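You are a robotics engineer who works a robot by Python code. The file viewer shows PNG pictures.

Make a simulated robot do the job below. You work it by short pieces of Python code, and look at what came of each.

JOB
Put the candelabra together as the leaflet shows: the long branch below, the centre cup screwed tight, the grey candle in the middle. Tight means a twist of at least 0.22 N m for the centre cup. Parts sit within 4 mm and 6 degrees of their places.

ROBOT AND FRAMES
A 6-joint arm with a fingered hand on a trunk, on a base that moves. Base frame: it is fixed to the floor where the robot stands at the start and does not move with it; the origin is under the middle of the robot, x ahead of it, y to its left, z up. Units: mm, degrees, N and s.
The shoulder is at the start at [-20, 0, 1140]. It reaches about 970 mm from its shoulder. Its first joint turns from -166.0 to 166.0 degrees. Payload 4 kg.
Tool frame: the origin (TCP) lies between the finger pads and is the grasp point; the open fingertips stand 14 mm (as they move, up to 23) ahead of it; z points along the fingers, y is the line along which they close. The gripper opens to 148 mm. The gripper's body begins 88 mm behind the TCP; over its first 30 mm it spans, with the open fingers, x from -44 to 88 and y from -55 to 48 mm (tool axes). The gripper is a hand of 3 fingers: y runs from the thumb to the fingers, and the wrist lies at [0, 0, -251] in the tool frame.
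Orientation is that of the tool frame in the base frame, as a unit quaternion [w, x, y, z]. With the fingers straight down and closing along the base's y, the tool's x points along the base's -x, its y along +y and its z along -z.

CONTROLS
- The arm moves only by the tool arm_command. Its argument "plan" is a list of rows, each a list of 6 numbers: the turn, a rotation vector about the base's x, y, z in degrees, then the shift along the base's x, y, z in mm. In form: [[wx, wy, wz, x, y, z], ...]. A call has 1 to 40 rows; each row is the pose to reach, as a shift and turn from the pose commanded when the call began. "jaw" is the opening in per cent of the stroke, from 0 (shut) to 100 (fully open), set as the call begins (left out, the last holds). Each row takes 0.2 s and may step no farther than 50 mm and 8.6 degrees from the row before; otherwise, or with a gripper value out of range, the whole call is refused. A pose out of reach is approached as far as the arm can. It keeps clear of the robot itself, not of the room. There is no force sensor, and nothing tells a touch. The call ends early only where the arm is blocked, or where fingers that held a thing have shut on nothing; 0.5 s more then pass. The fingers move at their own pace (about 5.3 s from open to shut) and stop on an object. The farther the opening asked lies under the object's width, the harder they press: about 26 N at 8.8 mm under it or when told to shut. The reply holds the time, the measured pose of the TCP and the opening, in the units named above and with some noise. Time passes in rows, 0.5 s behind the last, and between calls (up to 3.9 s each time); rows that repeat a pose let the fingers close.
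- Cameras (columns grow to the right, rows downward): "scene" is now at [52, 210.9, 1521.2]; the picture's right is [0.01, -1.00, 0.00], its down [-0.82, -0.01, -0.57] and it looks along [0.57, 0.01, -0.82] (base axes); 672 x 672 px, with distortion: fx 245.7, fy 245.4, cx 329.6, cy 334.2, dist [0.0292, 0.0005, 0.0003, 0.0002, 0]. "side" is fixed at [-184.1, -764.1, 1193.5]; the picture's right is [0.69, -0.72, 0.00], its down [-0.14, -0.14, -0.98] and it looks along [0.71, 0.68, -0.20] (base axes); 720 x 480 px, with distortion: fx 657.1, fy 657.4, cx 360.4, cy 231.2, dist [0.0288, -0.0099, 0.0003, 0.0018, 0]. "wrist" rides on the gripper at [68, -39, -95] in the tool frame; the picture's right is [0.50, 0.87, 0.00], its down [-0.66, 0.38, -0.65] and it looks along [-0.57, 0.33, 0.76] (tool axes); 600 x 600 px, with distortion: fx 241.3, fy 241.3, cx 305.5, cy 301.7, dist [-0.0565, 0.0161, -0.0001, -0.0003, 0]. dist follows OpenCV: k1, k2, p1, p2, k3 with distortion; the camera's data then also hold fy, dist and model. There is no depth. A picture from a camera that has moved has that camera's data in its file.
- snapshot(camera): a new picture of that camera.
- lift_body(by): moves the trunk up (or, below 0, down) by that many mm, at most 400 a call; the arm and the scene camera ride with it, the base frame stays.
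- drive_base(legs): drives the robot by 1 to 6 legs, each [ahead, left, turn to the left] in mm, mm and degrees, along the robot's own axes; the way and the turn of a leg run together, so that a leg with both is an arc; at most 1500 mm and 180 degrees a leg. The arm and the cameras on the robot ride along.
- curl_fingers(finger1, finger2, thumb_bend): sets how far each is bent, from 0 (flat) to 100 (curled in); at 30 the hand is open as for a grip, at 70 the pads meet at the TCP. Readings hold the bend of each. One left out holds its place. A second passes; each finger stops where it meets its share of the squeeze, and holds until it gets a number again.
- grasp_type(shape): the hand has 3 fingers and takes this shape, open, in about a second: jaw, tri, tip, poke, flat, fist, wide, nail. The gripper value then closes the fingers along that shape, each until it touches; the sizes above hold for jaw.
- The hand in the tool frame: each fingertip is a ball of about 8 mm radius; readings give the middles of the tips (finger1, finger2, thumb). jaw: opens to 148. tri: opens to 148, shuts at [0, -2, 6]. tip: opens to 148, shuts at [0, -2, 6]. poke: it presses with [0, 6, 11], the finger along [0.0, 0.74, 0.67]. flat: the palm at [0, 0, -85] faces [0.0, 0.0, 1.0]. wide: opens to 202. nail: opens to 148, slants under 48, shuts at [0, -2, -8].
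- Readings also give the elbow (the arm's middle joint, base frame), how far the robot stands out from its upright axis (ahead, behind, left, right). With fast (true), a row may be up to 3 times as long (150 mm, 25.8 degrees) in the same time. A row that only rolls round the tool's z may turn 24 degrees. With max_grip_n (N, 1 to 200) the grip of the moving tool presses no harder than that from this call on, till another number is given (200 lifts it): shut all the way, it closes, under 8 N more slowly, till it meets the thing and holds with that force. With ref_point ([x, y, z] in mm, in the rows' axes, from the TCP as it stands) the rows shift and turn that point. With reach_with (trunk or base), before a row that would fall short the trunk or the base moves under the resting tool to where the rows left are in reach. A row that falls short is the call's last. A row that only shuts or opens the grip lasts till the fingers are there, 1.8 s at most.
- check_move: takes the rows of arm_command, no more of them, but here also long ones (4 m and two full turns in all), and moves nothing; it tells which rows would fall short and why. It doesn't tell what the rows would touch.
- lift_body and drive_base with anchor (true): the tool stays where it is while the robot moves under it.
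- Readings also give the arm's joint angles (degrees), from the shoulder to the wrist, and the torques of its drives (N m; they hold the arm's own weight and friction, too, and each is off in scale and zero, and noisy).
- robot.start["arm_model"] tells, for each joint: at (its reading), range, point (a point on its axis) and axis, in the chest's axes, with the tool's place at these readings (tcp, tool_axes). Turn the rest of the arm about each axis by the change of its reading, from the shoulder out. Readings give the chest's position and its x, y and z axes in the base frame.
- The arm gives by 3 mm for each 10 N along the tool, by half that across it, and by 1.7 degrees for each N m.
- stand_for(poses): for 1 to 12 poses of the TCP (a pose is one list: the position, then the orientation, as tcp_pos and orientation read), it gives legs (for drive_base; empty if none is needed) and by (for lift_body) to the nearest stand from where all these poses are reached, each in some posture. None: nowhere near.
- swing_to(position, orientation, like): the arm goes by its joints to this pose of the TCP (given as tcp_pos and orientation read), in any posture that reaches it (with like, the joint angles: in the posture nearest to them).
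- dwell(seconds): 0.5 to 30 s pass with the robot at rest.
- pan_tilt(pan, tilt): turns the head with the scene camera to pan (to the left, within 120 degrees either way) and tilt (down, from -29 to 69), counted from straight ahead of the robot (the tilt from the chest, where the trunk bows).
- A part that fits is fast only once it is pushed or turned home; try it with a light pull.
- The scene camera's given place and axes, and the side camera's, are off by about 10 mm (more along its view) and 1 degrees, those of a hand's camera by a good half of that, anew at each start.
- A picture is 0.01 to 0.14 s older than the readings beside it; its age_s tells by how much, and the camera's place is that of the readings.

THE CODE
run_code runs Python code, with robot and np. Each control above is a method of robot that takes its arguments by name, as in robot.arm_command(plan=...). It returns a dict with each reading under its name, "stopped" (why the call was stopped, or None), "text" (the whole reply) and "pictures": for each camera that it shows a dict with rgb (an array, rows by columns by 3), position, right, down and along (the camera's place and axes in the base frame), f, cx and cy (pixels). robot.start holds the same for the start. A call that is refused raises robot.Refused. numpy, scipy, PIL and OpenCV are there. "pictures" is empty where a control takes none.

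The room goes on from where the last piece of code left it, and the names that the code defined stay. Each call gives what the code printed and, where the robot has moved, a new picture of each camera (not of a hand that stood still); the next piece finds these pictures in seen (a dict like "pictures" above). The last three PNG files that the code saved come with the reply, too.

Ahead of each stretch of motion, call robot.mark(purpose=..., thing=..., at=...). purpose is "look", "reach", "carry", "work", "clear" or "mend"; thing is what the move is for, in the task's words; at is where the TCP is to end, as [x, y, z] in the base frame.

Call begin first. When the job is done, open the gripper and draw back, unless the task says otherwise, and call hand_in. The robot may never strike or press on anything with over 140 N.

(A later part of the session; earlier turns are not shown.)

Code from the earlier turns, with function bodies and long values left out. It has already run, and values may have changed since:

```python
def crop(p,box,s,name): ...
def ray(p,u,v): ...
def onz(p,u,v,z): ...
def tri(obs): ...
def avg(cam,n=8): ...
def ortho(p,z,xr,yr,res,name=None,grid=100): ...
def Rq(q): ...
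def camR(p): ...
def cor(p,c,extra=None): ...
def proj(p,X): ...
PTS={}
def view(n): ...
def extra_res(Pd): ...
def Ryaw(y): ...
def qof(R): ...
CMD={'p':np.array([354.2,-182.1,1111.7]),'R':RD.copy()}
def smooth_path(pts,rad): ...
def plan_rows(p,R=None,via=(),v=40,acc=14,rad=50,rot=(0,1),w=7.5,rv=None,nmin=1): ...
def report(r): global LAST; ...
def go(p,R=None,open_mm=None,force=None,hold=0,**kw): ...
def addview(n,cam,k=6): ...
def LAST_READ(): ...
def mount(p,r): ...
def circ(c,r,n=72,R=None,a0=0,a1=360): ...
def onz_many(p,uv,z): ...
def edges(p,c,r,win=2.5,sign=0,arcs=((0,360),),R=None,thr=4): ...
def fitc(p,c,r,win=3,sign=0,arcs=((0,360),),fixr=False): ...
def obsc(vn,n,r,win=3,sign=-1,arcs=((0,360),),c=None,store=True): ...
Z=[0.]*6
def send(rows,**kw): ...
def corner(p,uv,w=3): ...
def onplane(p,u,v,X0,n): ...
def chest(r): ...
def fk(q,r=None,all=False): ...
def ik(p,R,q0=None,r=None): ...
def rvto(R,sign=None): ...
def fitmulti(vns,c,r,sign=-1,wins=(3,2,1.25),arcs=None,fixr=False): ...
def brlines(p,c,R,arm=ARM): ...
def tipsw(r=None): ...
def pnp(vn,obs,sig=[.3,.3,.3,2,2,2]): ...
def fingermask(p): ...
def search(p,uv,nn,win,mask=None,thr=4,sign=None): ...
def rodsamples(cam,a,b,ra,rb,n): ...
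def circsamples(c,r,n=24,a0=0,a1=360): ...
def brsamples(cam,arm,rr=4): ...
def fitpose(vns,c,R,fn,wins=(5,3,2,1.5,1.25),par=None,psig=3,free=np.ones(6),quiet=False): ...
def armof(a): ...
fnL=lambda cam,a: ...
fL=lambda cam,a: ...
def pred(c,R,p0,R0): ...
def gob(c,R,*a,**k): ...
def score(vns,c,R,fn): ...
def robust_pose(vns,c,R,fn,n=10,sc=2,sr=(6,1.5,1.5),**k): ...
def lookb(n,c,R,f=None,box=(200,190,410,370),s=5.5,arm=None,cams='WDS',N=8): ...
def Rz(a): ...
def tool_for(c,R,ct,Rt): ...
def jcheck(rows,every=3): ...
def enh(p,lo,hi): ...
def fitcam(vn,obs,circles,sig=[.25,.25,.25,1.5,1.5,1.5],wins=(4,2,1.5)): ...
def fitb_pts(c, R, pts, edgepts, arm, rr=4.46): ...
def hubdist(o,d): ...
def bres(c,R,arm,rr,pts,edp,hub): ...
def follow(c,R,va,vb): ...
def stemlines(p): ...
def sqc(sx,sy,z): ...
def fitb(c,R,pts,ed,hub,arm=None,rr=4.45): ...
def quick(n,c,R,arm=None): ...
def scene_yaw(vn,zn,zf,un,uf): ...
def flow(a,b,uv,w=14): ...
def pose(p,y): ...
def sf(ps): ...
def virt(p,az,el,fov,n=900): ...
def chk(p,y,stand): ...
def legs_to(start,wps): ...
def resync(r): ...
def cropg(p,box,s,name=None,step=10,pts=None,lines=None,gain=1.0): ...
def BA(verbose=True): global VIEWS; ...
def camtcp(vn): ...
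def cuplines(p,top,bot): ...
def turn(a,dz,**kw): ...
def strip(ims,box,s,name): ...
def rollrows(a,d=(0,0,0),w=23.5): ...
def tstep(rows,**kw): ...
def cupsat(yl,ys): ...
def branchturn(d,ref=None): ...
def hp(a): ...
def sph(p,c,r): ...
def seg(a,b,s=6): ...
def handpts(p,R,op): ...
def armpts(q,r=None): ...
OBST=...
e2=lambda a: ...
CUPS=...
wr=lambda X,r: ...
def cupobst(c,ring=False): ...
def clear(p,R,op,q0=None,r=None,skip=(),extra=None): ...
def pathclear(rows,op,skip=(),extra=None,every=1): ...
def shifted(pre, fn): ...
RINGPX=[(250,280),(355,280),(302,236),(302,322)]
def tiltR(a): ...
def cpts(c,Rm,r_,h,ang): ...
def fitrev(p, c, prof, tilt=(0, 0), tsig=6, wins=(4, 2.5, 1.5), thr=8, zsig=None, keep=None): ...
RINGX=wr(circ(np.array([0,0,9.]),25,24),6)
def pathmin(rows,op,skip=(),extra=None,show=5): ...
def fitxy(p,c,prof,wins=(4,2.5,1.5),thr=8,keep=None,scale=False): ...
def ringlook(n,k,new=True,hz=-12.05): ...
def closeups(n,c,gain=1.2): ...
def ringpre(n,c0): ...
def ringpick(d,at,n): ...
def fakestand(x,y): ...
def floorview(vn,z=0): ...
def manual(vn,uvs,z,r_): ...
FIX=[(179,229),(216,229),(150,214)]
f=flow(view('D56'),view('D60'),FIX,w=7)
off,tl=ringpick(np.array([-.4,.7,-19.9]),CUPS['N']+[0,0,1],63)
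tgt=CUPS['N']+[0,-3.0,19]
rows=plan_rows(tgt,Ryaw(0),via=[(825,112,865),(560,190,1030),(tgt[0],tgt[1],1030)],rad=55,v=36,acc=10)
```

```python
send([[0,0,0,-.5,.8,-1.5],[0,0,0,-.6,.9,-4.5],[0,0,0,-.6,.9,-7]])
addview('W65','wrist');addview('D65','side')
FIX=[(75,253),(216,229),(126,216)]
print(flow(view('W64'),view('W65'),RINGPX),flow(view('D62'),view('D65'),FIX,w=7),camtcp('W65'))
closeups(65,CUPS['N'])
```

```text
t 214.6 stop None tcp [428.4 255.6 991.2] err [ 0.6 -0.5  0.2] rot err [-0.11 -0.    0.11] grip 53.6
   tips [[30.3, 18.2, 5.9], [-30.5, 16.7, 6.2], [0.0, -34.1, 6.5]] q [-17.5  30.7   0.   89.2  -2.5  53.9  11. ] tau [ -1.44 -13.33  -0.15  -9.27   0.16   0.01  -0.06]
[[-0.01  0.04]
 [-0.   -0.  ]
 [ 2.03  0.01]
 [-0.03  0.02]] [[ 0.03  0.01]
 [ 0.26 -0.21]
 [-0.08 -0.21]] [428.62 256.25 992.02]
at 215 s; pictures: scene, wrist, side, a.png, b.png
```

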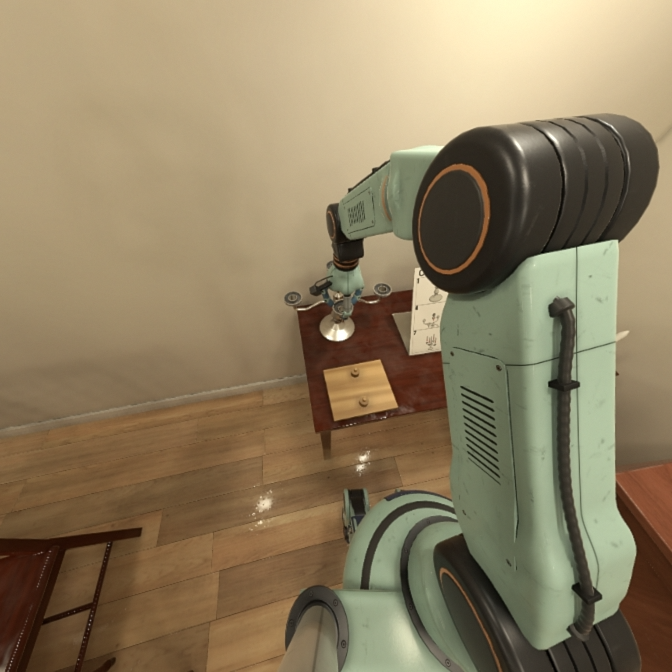

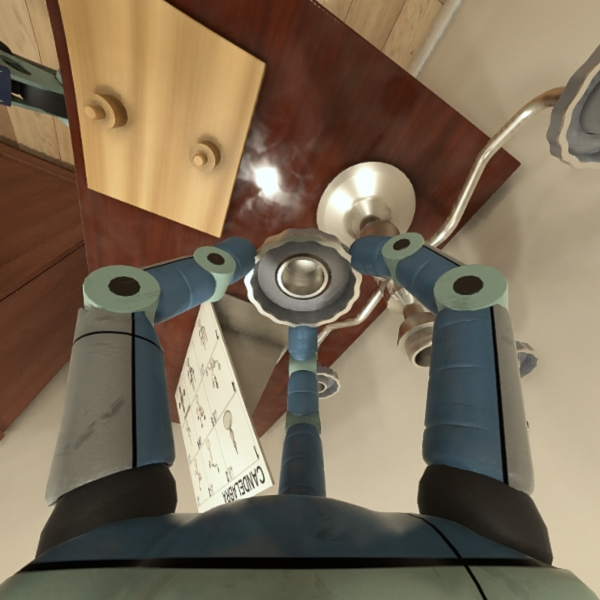

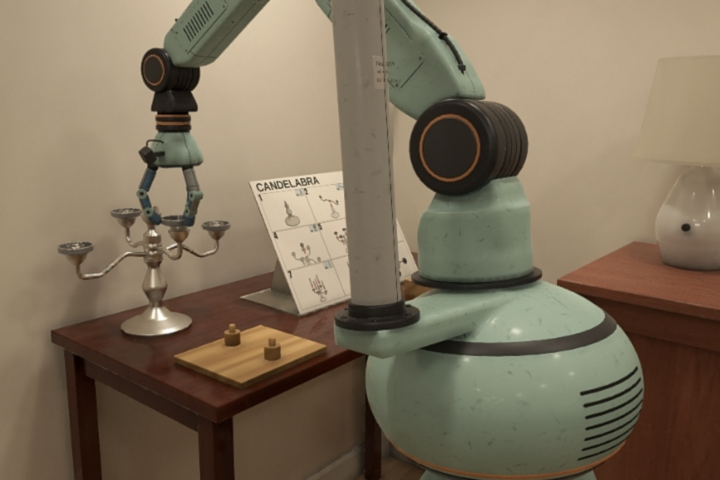

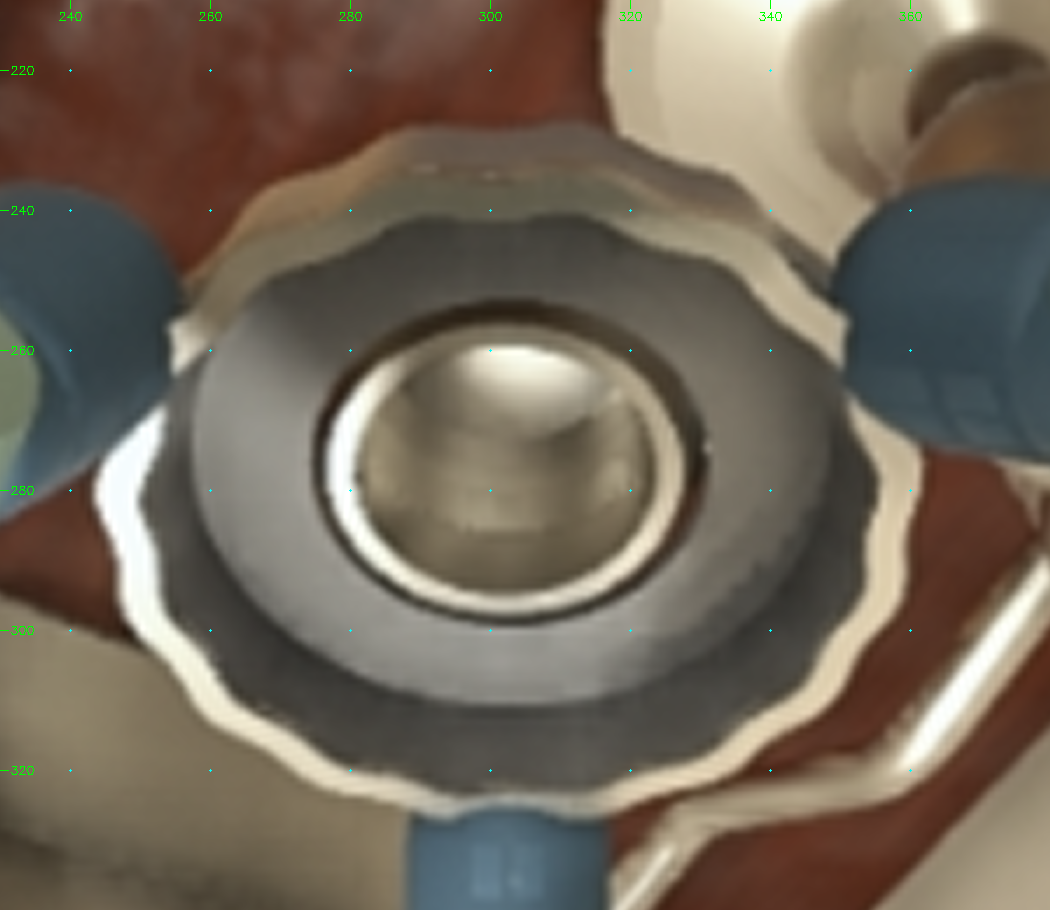

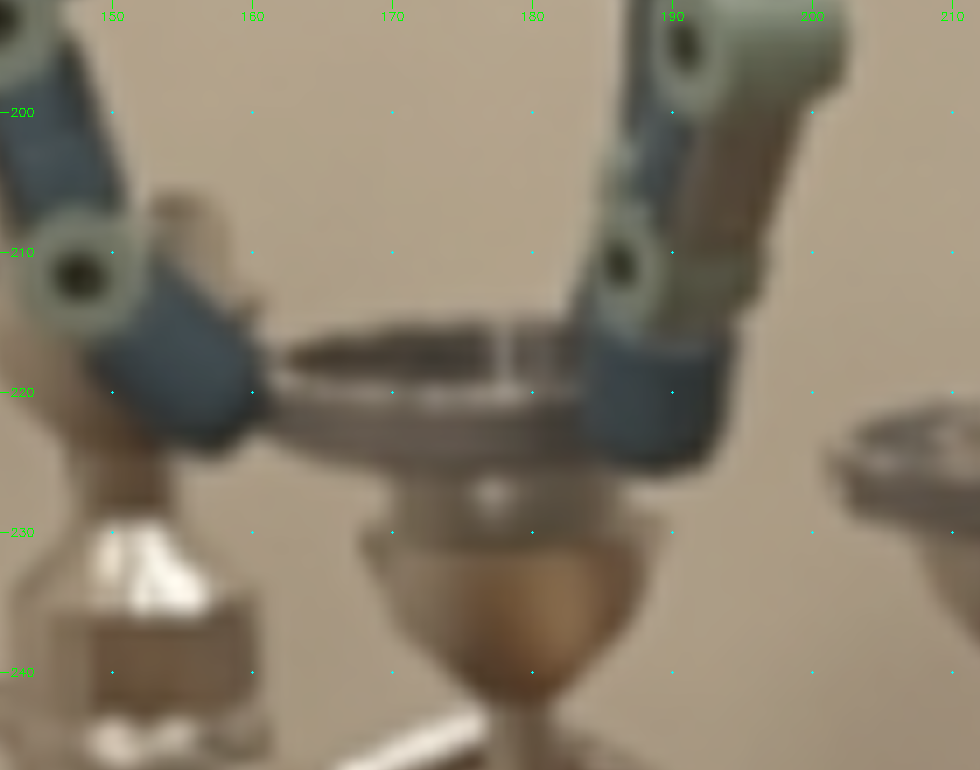

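```python
send([[0,0,0,.3,0,-2.5],[0,0,0,.3,0,-6],[0,0,0,.3,0,-9],[0,0,0,.3,0,-10.6]])
addview('W66','wrist');addview('D66','side')
f=flow(view('D62'),view('D66'),FIX,w=7);print(f,camtcp('W66'),flow(view('W65'),view('W66'),RINGPX))
assert np.abs(f).max()<.7 and camtcp('W66')[2]<983
OBST['cupN']=cupobst(CUPS['N'],True)
robot.mark(purpose='clear',thing='drip ring',at=(CMD['p']+[3,-1,38]).tolist())
send([[0,0,0,0,0,z] for z in (.3,.6,1,2,10,24)]+[[0,0,0,3,-1,38]],jaw=72/1.48)
addview('W67','wrist');addview('D67','side');addview('S67','scene')
cropg(view('D67'),(50,195,240,275),8,'c.png',step=20)
cropg(view('W63'),(140,290,320,540),4,'a.png',step=20)
cropg(view('W56'),(330,360,440,480),8,'b.png',step=20)
```

```text
t 215.7 stop None tcp [427.1 255.9 981. ] err [-1.  -0.2  0.6] rot err [-0.11 -0.    0.11] grip 53.6
   tips [[30.3, 18.2, 5.9], [-30.5, 16.7, 6.2], [-0.2, -32.8, 5.8]] q [-17.4  31.4   0.   89.8  -2.5  52.5  11. ] tau [ -1.41 -13.09   0.11  -8.64   0.32   0.17   0.  ]
[[ 0.   -0.05]
 [ 0.28 -0.2 ]
 [-0.09 -0.17]] [428.82 255.85 979.62] [[0.15 0.35]
 [0.22 0.45]
 [0.34 0.48]
 [0.15 0.28]]
t 218.2 stop None tcp [ 430.   255.5 1018.9] err [-1.1  0.4  0.5] rot err [-0.    0.    0.11] grip 72.4
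   tips [[38.0, 22.1, 5.9], [-37.7, 22.3, 6.1], [0.6, -43.8, 6.4]] q [-17.3  28.3   0.   88.2  -2.3  57.1  10.5] tau [ -1.74 -12.38  -0.05 -10.19   0.08   0.13   0.06]
at 218 s; pictures: scene, wrist, side, c.png, a.png, b.png
```

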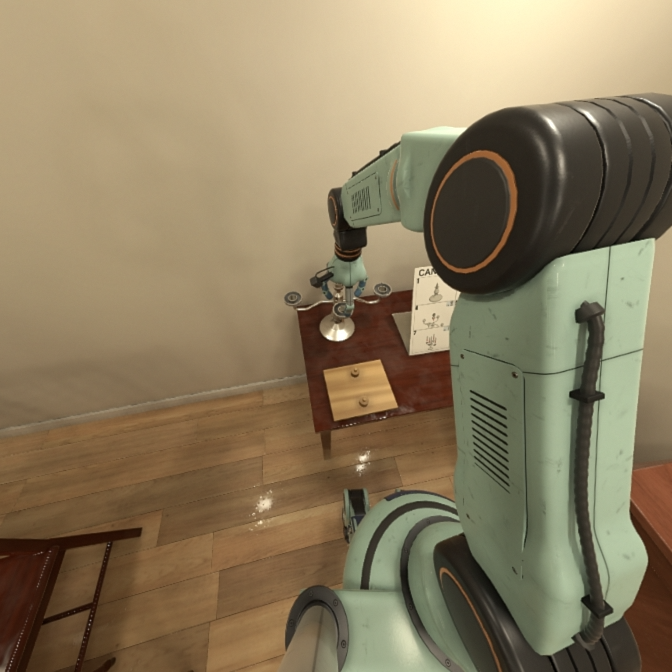

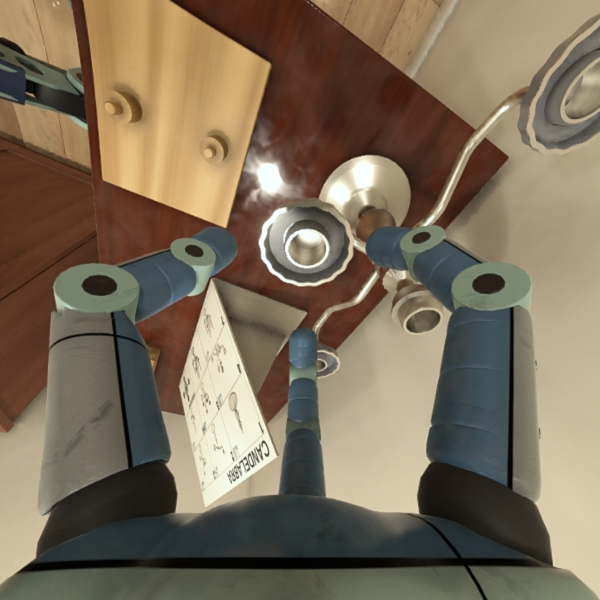

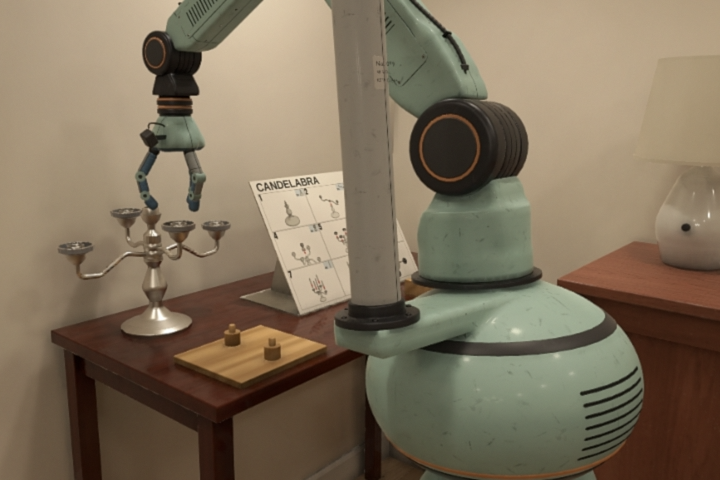

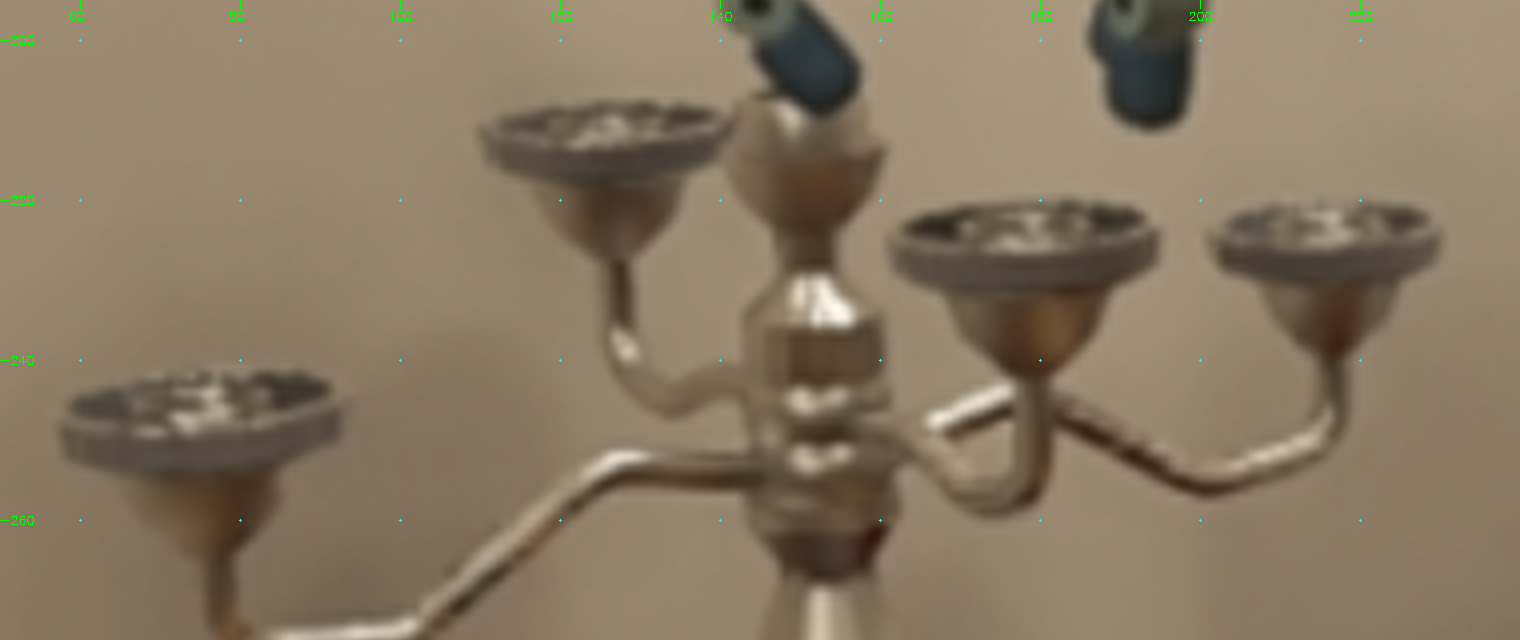

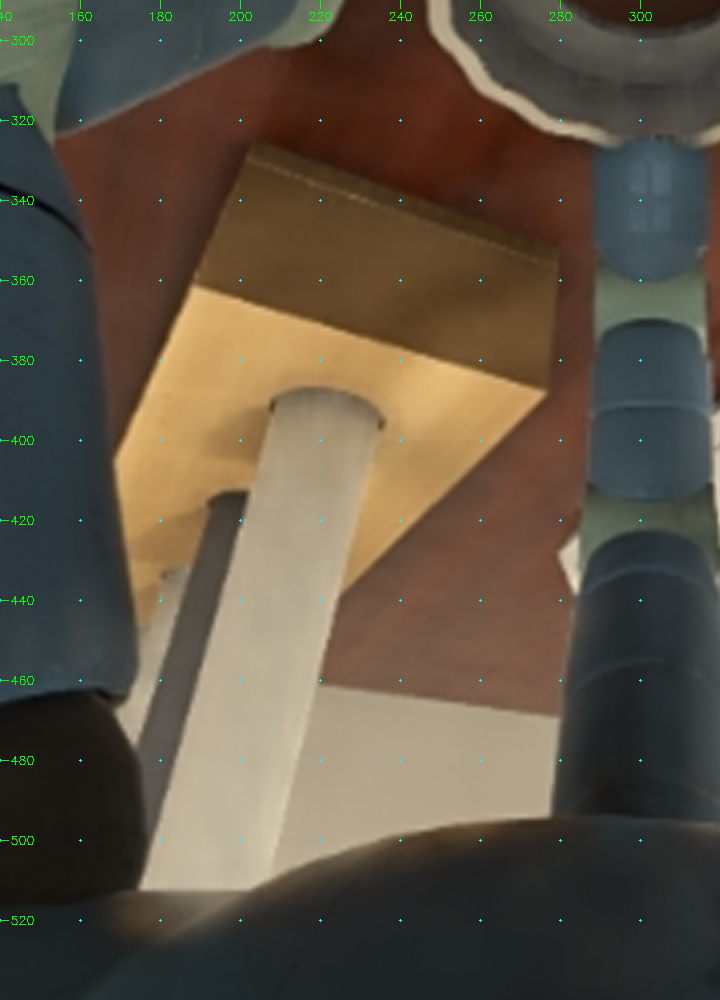

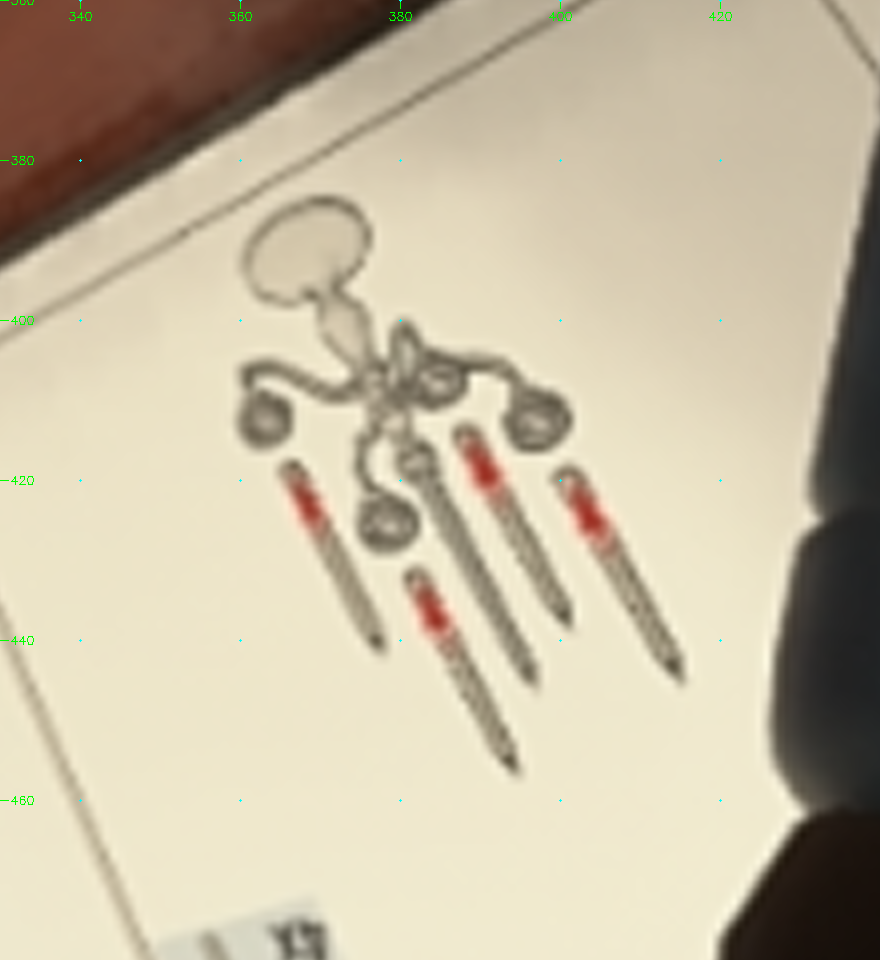

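```python
p=view('W63');a,b=onz(p,209,393,795.4),onz(p,234.5,398,795.4);print(a,b,np.linalg.norm(a-b))
p=view('W39')
for dz in (18,22,26):print(dz,proj(p,circ(np.r_[429.5,352,998.3-dz],11))[:,1].max())
robot.mark(purpose='reach',thing='grey candle',at=[1023,108,925])
rows=plan_rows(np.array([1022.5,108,1030.]),Ryaw(59),via=[(470,240,1040),(720,150,1060),(985,112,1060)],rad=60,v=40,acc=12,rot=(.05,.9))
assert pathmin(rows,60,skip=('cupN',))>=18
send(rows,jaw=44/1.48)
addview('W68','wrist',10)
lg=legs_to(LAST['robot x, y, heading'],[(630,-145,82)]);print(lg)
r=robot.drive_base(legs=lg,anchor=True);resync(r);print(r['robot x, y, heading'])
addview('W69','wrist',10);addview('S69','scene');addview('D69','side')
def axisline(p,c):return proj(p,[np.r_[c[:2],z] for z in np.linspace(795,c[2],12)])
p=view('W69');cropg(p,(180,110,480,330),4,'a.png',step=20,lines=[axisline(p,PTS['c%d'%i]) for i in range(5)])
```

```text
[971.33 101.14 795.4 ] [968.59 122.46 795.4 ] 21.49436477896618
18 288.21740102531527
22 284.1719208061486
26 280.2894939756897
19 rows [(42, 'h:c1', 18), (65, 'h:cupC', 0), (71, 'h:stem', 0), (73, 'h:c0', 18), (74, 'h:c2', 18)] q [ -17.   16.    0.   60.   -2.   55. -113.] [ 45.  44.   0. 102.   5.  71.  10.]
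t 222.6 stop None tcp [1022.8  106.3 1030.4] err [ 0.3 -1.7  0.4] rot err [-0.2  -0.11  0.08] grip 42.8
   tips [[25.9, 15.4, 5.7], [-26.3, 14.9, 5.9], [0.4, -30.0, 5.7]] q [  45.    43.8    0.    60.6    4.7   71.  -113.2] tau [  1.85 -15.53   0.07 -10.62  -0.04   0.05   0.04]
[[142.8726969420217, -89.6888090483603, 0.0]]
t 226.6 stop None tcp [1021.8  103.  1029.1] err [0. 0. 0.] rot err [0. 0. 0.] grip 42.8
   tips [[25.9, 15.4, 5.7], [-26.3, 14.9, 5.9], [0.4, -30.0, 5.7]] q [  49.5   19.5    0.   104.7    6.2   51.7 -120. ] tau [  1.8  -10.23   0.06  -9.92   0.07   0.12   0.06]
[628.7, -152.6, 82.2]
at 227 s; pictures: scene, wrist, side, a.png
```

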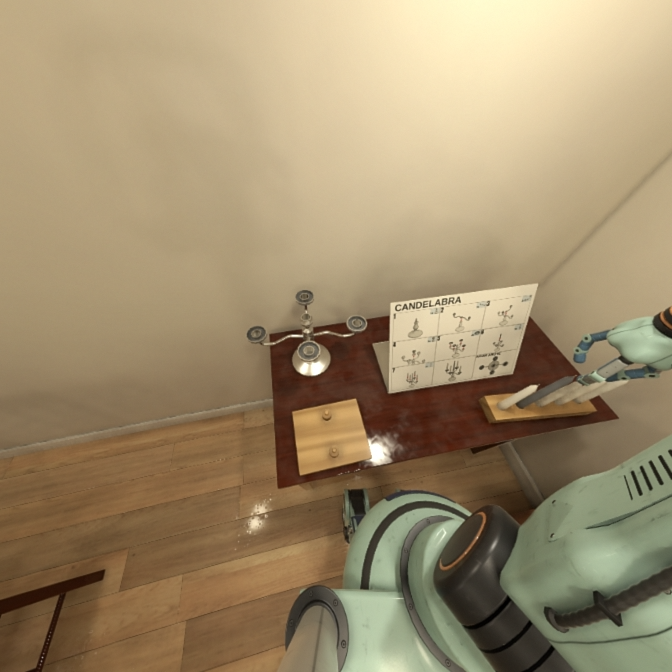

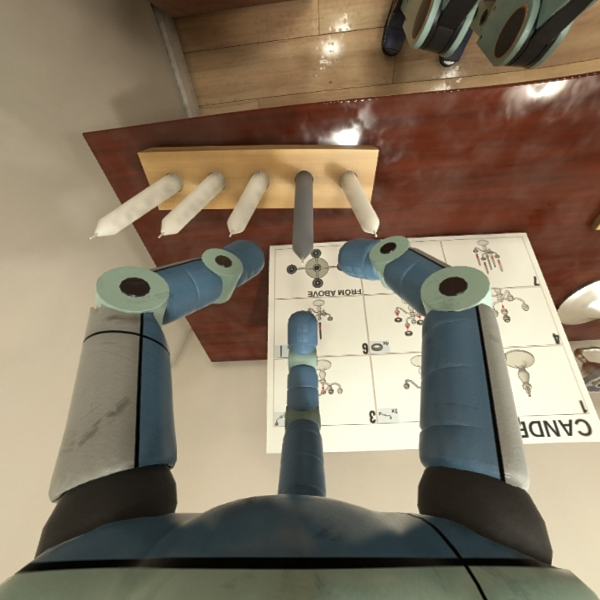

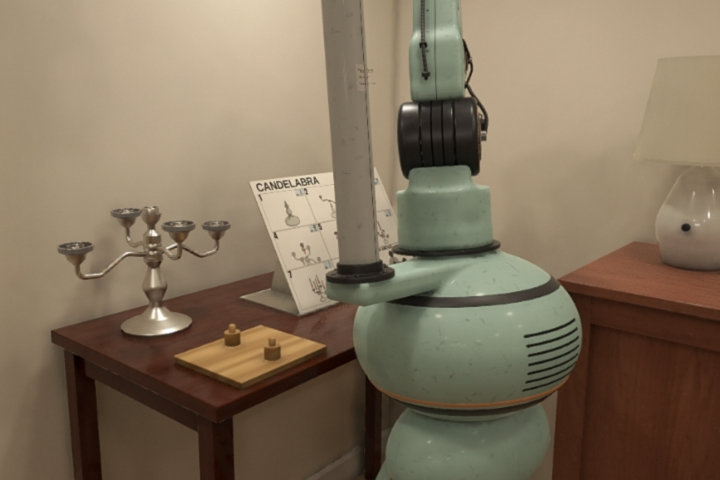

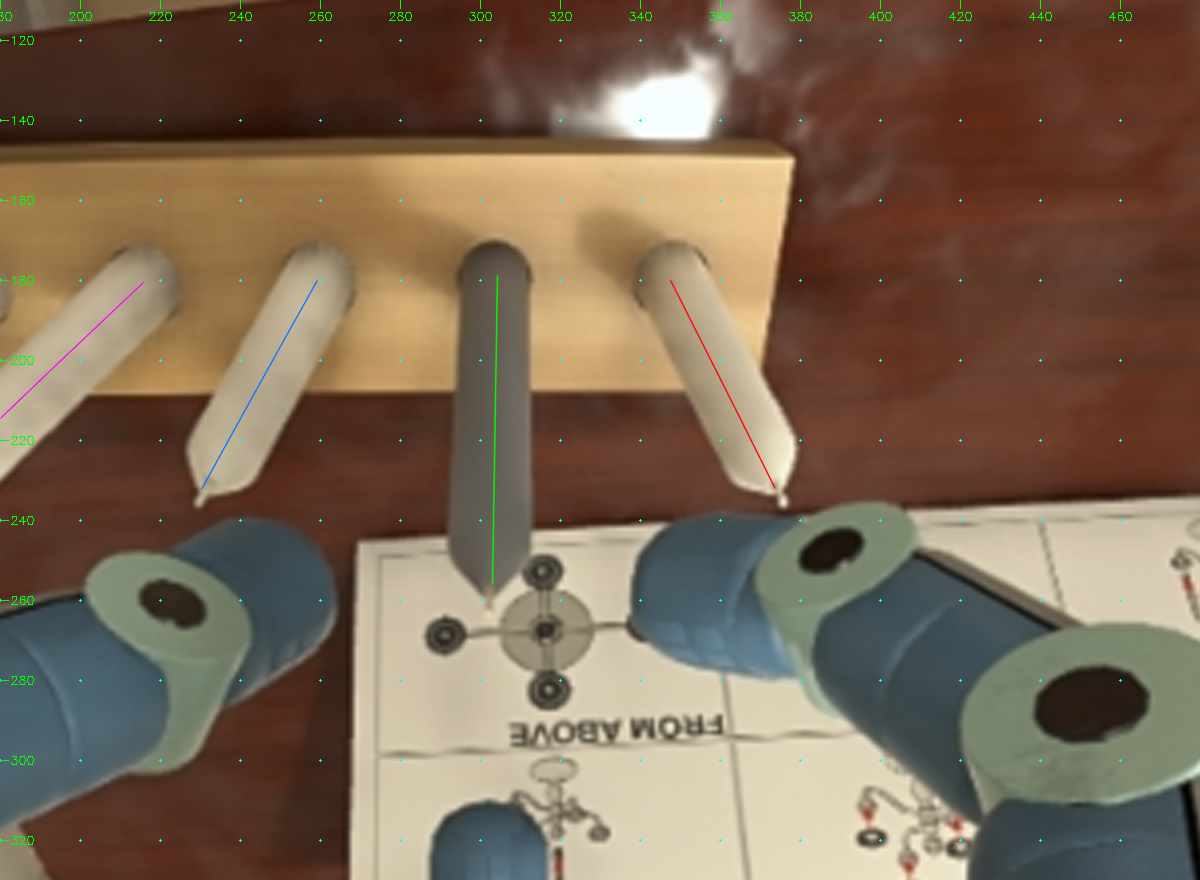

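```python
p=view('W69');t=camtcp('W69');print('tcp',t,CMD['p'])
for u in ((348,179),(303.7,179.1),(259.5,179.7),(215.5,180.3)):print(onz(p,*u,795.4))
print(onz(p,378.3,149.3,795.4),PTS['kNR'],onz(p,370.8,208,795.4),PTS['kNL'])
for u,z in (((374.5,233),948),((302.3,258.3),988),((230.8,233),948)):print(onz(p,*u,z))
cropg(p,(280,160,330,275),9,'a.png',step=10,gain=1.5)
ps=view('S69');cropg(ps,(480,350,640,430),8,'b.png',step=20,lines=[axisline(ps,PTS['c%d'%i]) for i in range(5)])
```

```text
tcp [1023.62  103.72 1030.13] [1021.8  103.  1029.1]
[967.73 109.36 795.4 ]
[1023.99  108.61  795.4 ]
[1080.22  107.97  795.4 ]
[1136.74  106.87  795.4 ]
[934.5   76.45 795.4 ] [933.92  74.86 795.46] [933.17 146.83 795.4 ] [935.3  146.22 795.28]
[967.46 111.36 948.  ]
[1023.77  109.42  988.  ]
[1080.45  109.1   948.  ]
at 227 s; pictures: a.png, b.png
```

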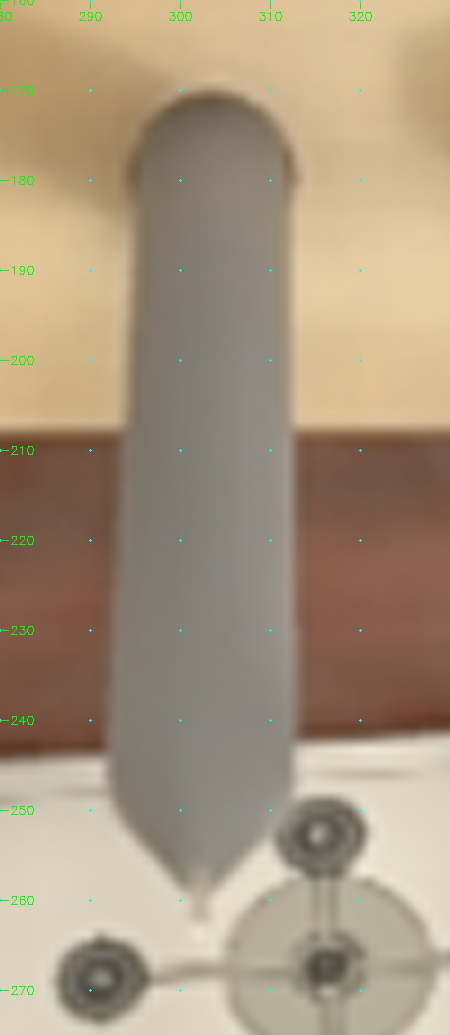

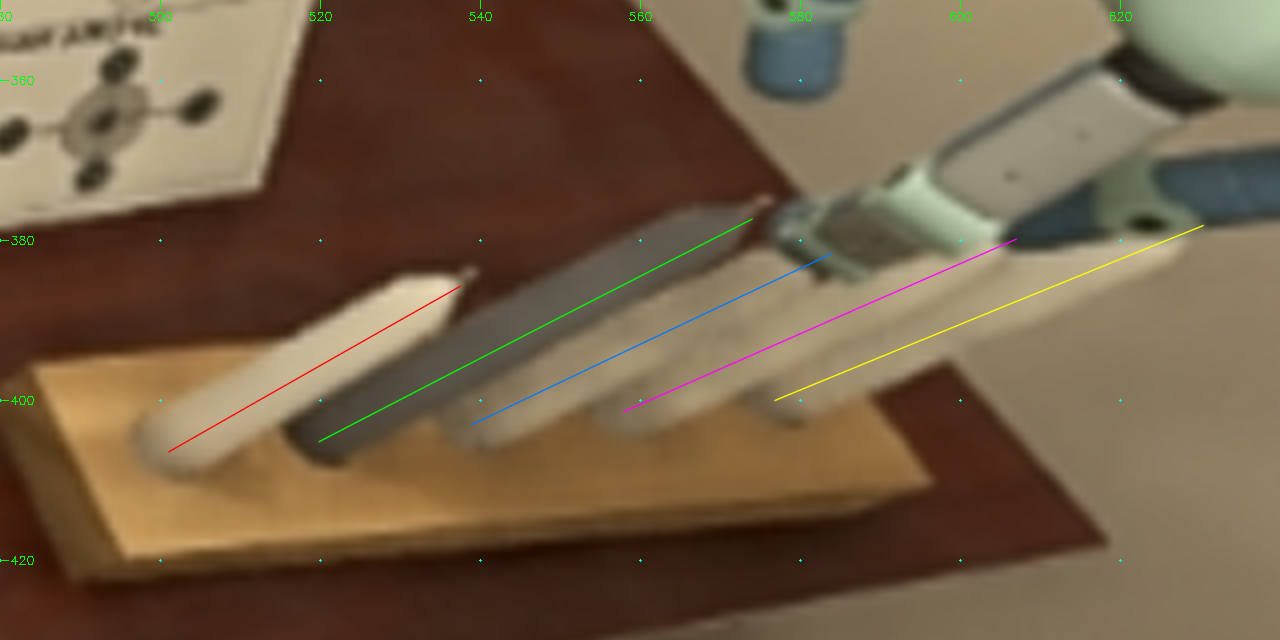

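```python
tgt=CMD['p']+[.5,5.3,-99.5]
rows=plan_rows(tgt,Ryaw(59),via=[np.r_[tgt[:2],1010]],rad=15,v=25,acc=9)
print(pathmin(rows,44,skip=('c1',)))
send(rows)
addview('W70','wrist',12);addview('S70','scene')
p=view('W70');t=camtcp('W70');print(t)
cropg(p,(220,160,390,430),4,'a.png',step=20,gain=1.3,lines=[proj(p,[t+[0,0,z] for z in np.linspace(-135,58,12)]),proj(p,circ(t+[0,0,-6],8.8)),proj(p,circ(np.r_[t[:2],795.4],11.5))])
```

```text
7 rows [(10, 'h:c0', 6), (12, 'h:c2', 6), (58, 'h:c3', 6), (107, 'h:c4', 6), (131, 'h:leaf', 6)] q [  48.   20.    0.  105.    6.   38. -121.] [  49.   30.    0.  108.    8.   51. -120.]
10
t 228.3 stop None tcp [1023.2  109.4  931.6] err [0.9 1.1 2. ] rot err [-0.26 -0.01  0.23] grip 42.8
   tips [[25.9, 15.4, 5.7], [-26.3, 14.9, 5.9], [0.4, -30.0, 5.7]] q [  47.8   29.4    0.   107.8    7.5   38.6 -120.4] tau [  1.88 -11.91   0.15  -7.44   0.13   0.     0.  ]
[1023.44  110.73  930.65]
at 228 s; pictures: scene, wrist, side, a.png
```

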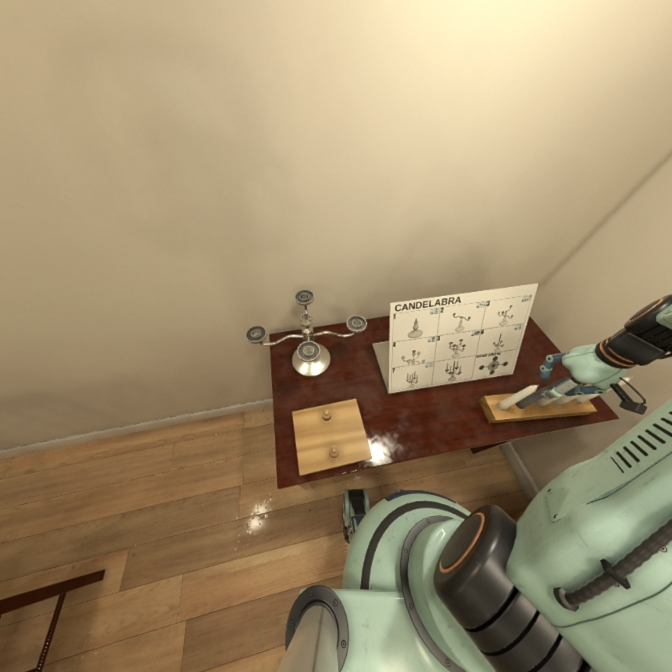

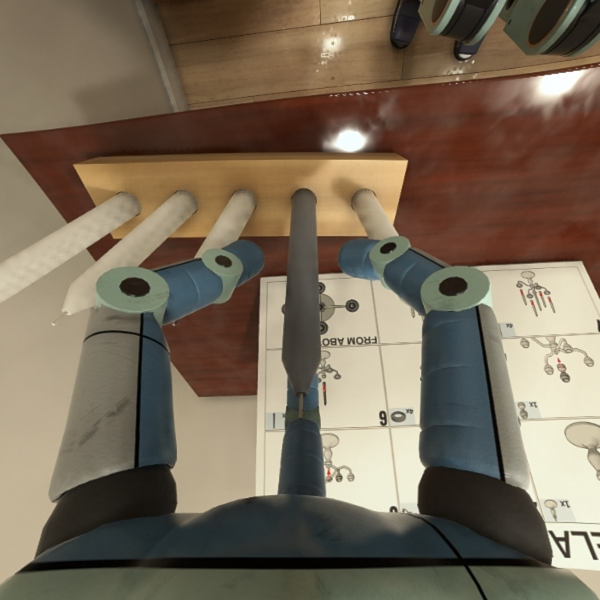

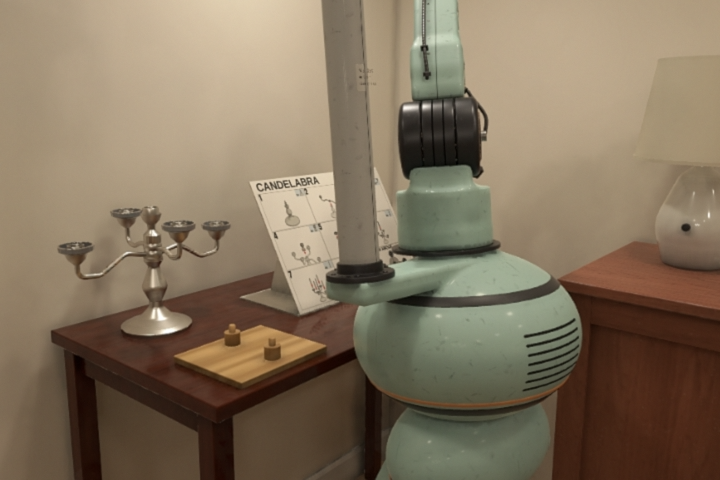

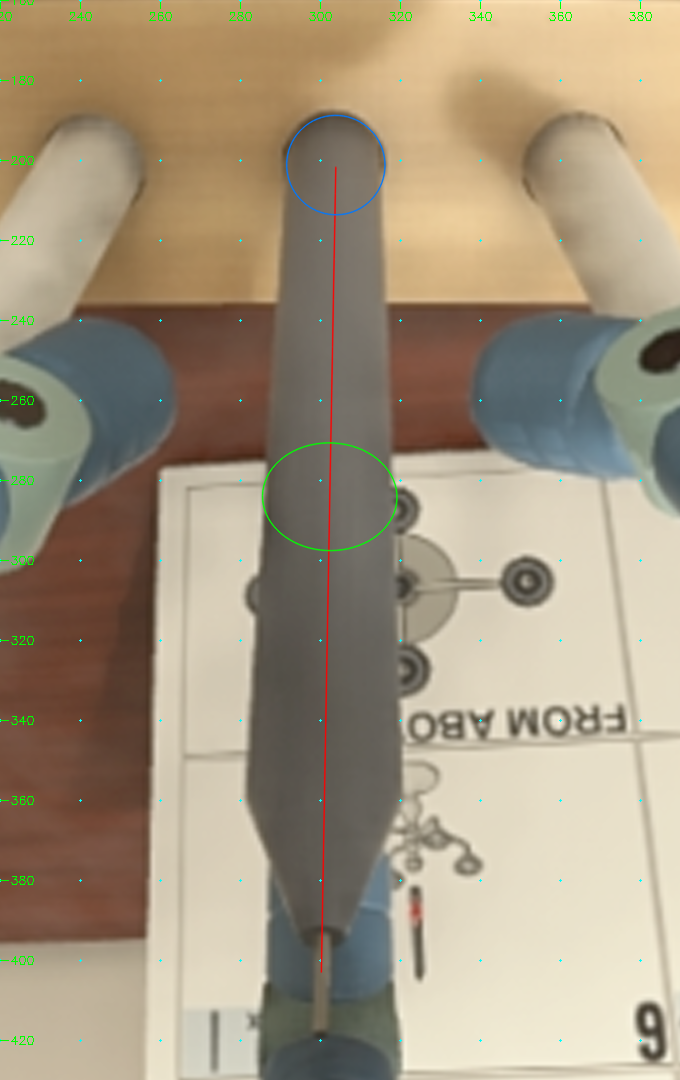

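```python
send([[0,0,0,.2,-1.4,0]]*2,jaw=0,max_grip_n=10)
if LAST['grip_width']>19: send([Z],jaw=0,max_grip_n=10)
addview('W71','wrist',8)
robot.mark(purpose='carry',thing='grey candle',at=[429,352,1137])
send([[0,0,0,0,0,z] for z in (3,8,15,23,32,41,48)])
addview('W72','wrist',12);addview('S72','scene')
CPX=[(300,394),(283,358),(320,358)]
print(flow(view('W71'),view('W72'),CPX,w=8),flow(view('S70'),view('S72'),[(484,397),(496,418)],w=6))
strip([view('W70'),view('W71'),view('W72')],(255,165,350,430),4,'a.png')
ps=view('S72');cropg(ps,(480,335,640,430),8,'b.png',step=20)
```

```text
t 229.2 stop None tcp [1024.5  107.7  931.5] err [2.  0.8 1.9] rot err [-0.26 -0.01  0.23] grip 20.9
   tips [[16.0, 8.3, 6.0], [-16.5, 9.2, 6.1], [-0.3, -19.4, 5.8]] q [  48.2   29.3    0.   108.1    7.6   38.5 -120.8] tau [  1.72 -11.7    0.03  -8.16  -0.01   0.07   0.08]
t 229.9 stop None tcp [1024.5  107.7  931.3] err [2.  0.8 1.7] rot err [-0.26 -0.01  0.23] grip 12.9
   tips [[11.6, 7.0, 6.0], [-12.0, 6.9, 6.1], [0.2, -14.0, 4.9]] q [  48.1   29.3    0.   108.1    7.6   38.4 -120.8] tau [  1.9  -11.86   0.09  -7.98   0.15   0.07  -0.02]
t 231.7 stop None tcp [1022.8  107.   978.2] err [0.3 0.1 0.6] rot err [-0.24 -0.27  0.08] grip 14.1
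   tips [[11.8, 5.8, 6.0], [-12.0, 6.9, 6.1], [0.2, -14.0, 4.9]] q [  48.7   24.2    0.   106.8    6.8   44.7 -120.1] tau [  1.88 -11.02   0.12  -8.8    0.06   0.09  -0.02]
[[4.   2.09]
 [2.37 0.59]
 [4.01 3.88]] [[ 0.03 -0.01]
 [-0.   -0.01]]
at 232 s; pictures: scene, wrist, side, a.png, b.png
```

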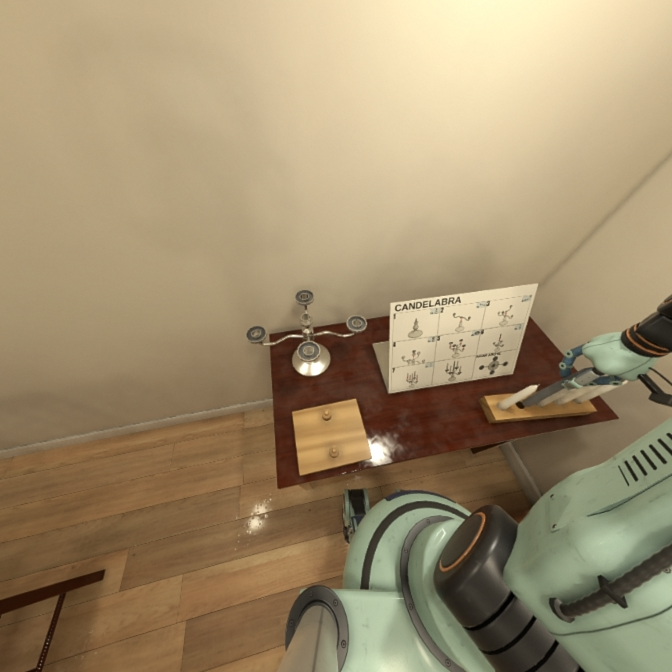

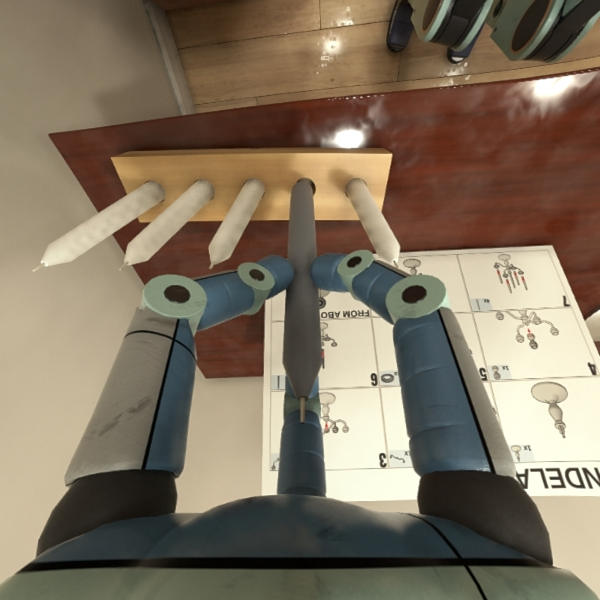

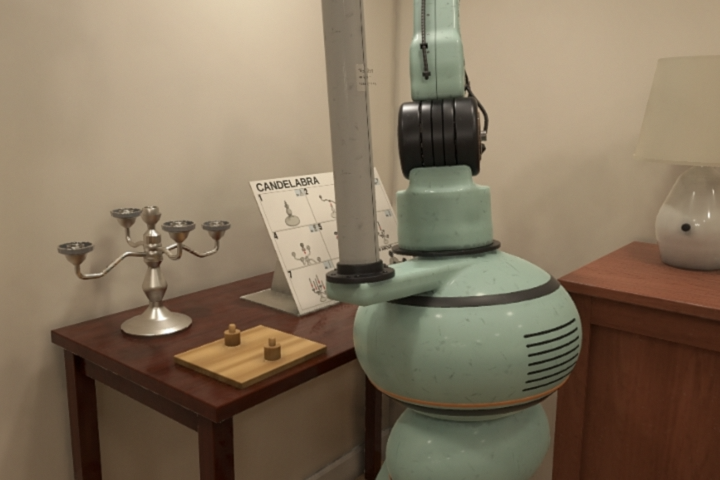

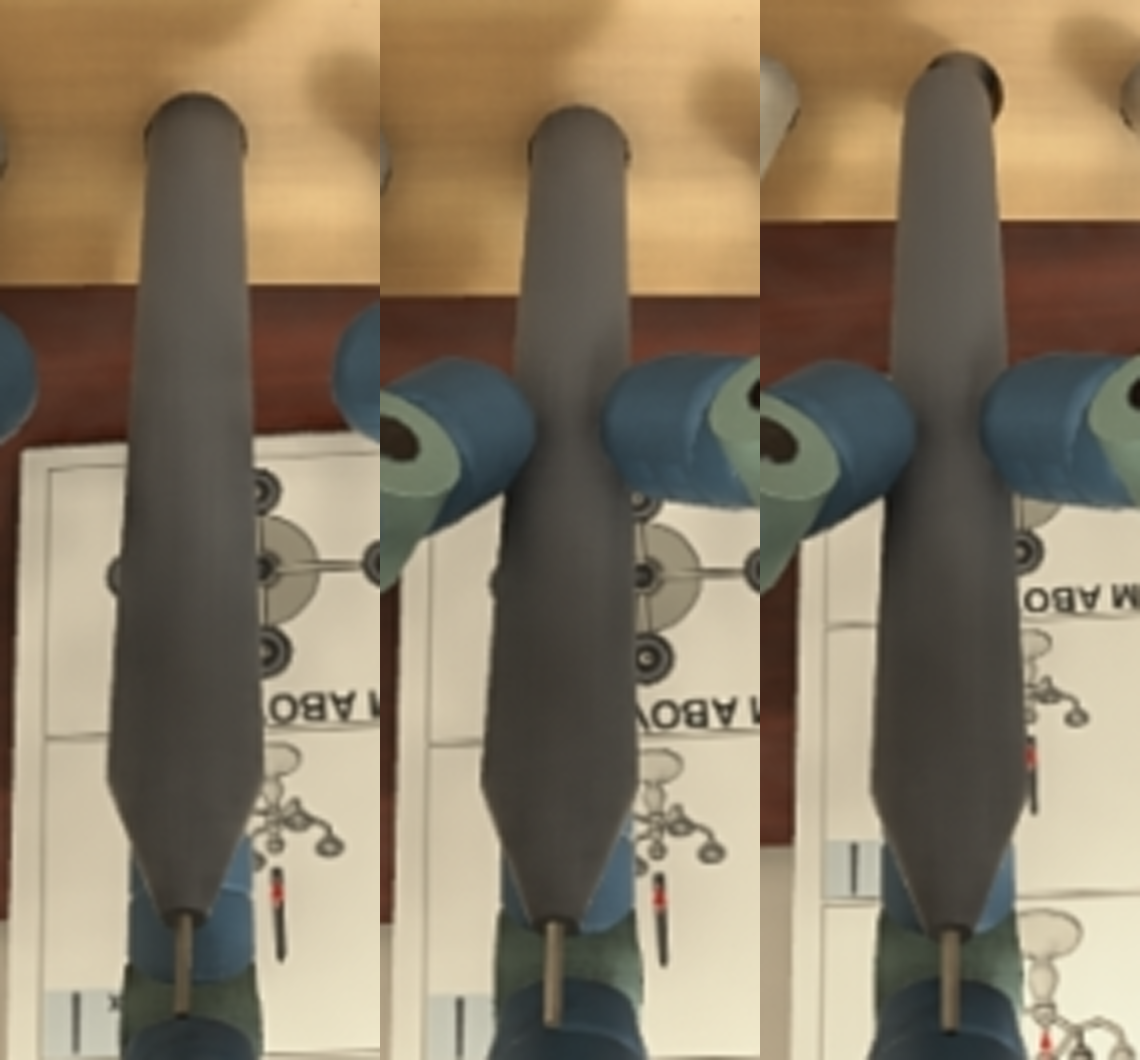

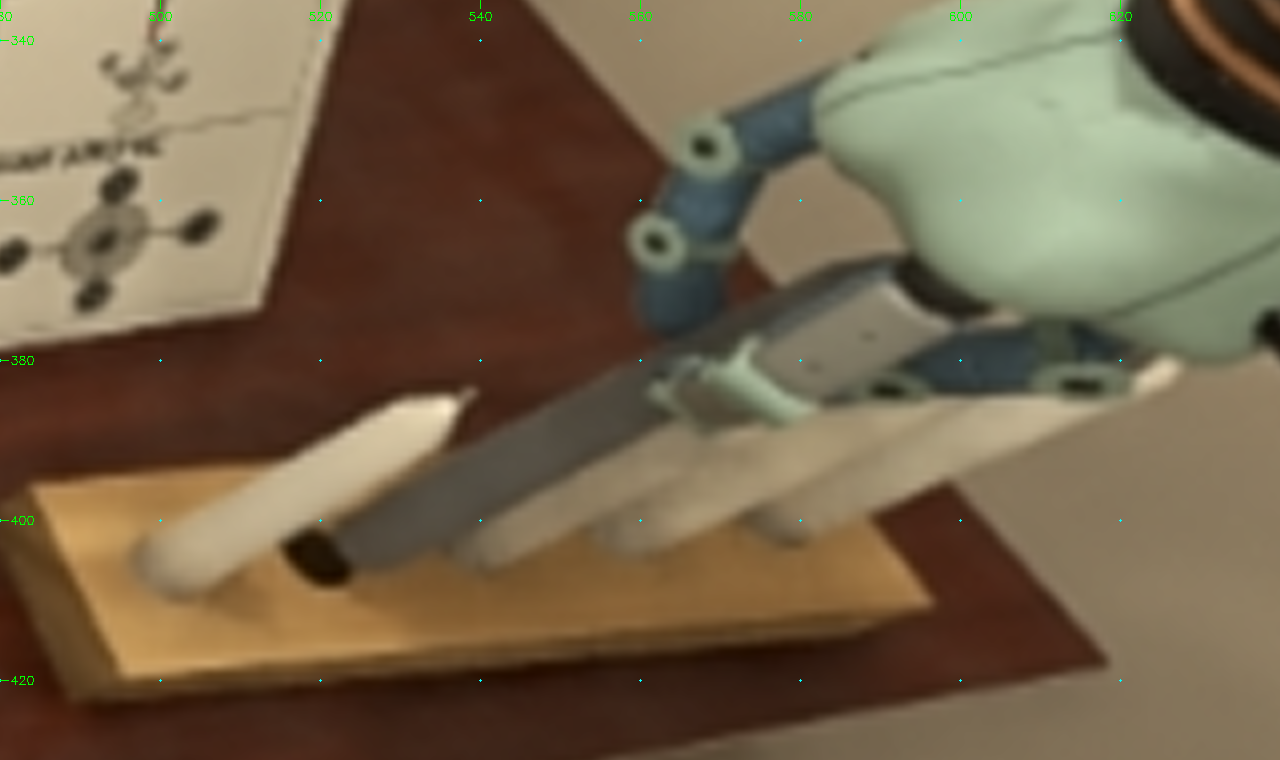

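```python
del OBST['c1']
for i in (0,2,3,4):
    c=PTS['c%d'%i];OBST['c%d'%i]=np.r_[wr(seg(c-[0,0,15],np.r_[c[:2],795]),9.5),wr(seg(c+[0,0,8],c-[0,0,5],3),2)]
CANX=lambda L:wr(seg([0,0,-50],[0,0,L-9],5),11)
tgt=CUPS['C']+[0,-1,165+12]
rows=plan_rows(tgt,Ryaw(120),via=[(1022,160,1040),(800,235,1205),(tgt[0],tgt[1],1205)],rad=70,v=38,acc=9,rot=(.1,.9))
assert pathmin(rows,16,skip=('cupC',),extra=CANX(165))>=15
send(rows)
addview('W73','wrist',12);addview('D73','side',10);addview('S73','scene')
print(flow(view('W72'),view('W73'),CPX[:1],w=8),camtcp('W73'))
cropg(view('W73'),(265,150,340,225),13,'a.png',step=10)
pd=view('D73');u=proj(pd,[CUPS['C']])[0];cropg(pd,(int(u[0]-45),int(u[1]-150),int(u[0]+45),int(u[1]+25)),7,'b.png',step=10,lines=[proj(pd,[CUPS['C']-[0,0,40],CUPS['C']+[0,0,250]])])
```

```text
24 rows [(32, 'x:stem', 23), (34, 'x:c0', 0), (35, 'h:c0', 0), (38, 'h:c2', 0), (38, 'x:c2', 0)] q [ -30.    2.    0.   72.   -3.   45. -120.] [ 48.  24.   0. 106.   7.  81. -97.]
t 237.0 stop None tcp [ 430.1  352.1 1171.6] err [ 0.7  0.9 -1.1] rot err [-0.17 -0.3   0.1 ] grip 13.6
   tips [[12.1, 7.1, 6.3], [-12.0, 6.9, 6.1], [0.2, -14.0, 4.9]] q [-30.3  22.2   0.   73.1  -3.6  79.2 -96.9] tau [ -1.38 -12.59   0.23 -11.29   0.25   0.03  -0.08]
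[[-0.46 -1.08]] [ 430.1   352.06 1171.53]
at 237 s; pictures: scene, wrist, side, a.png, b.png
```

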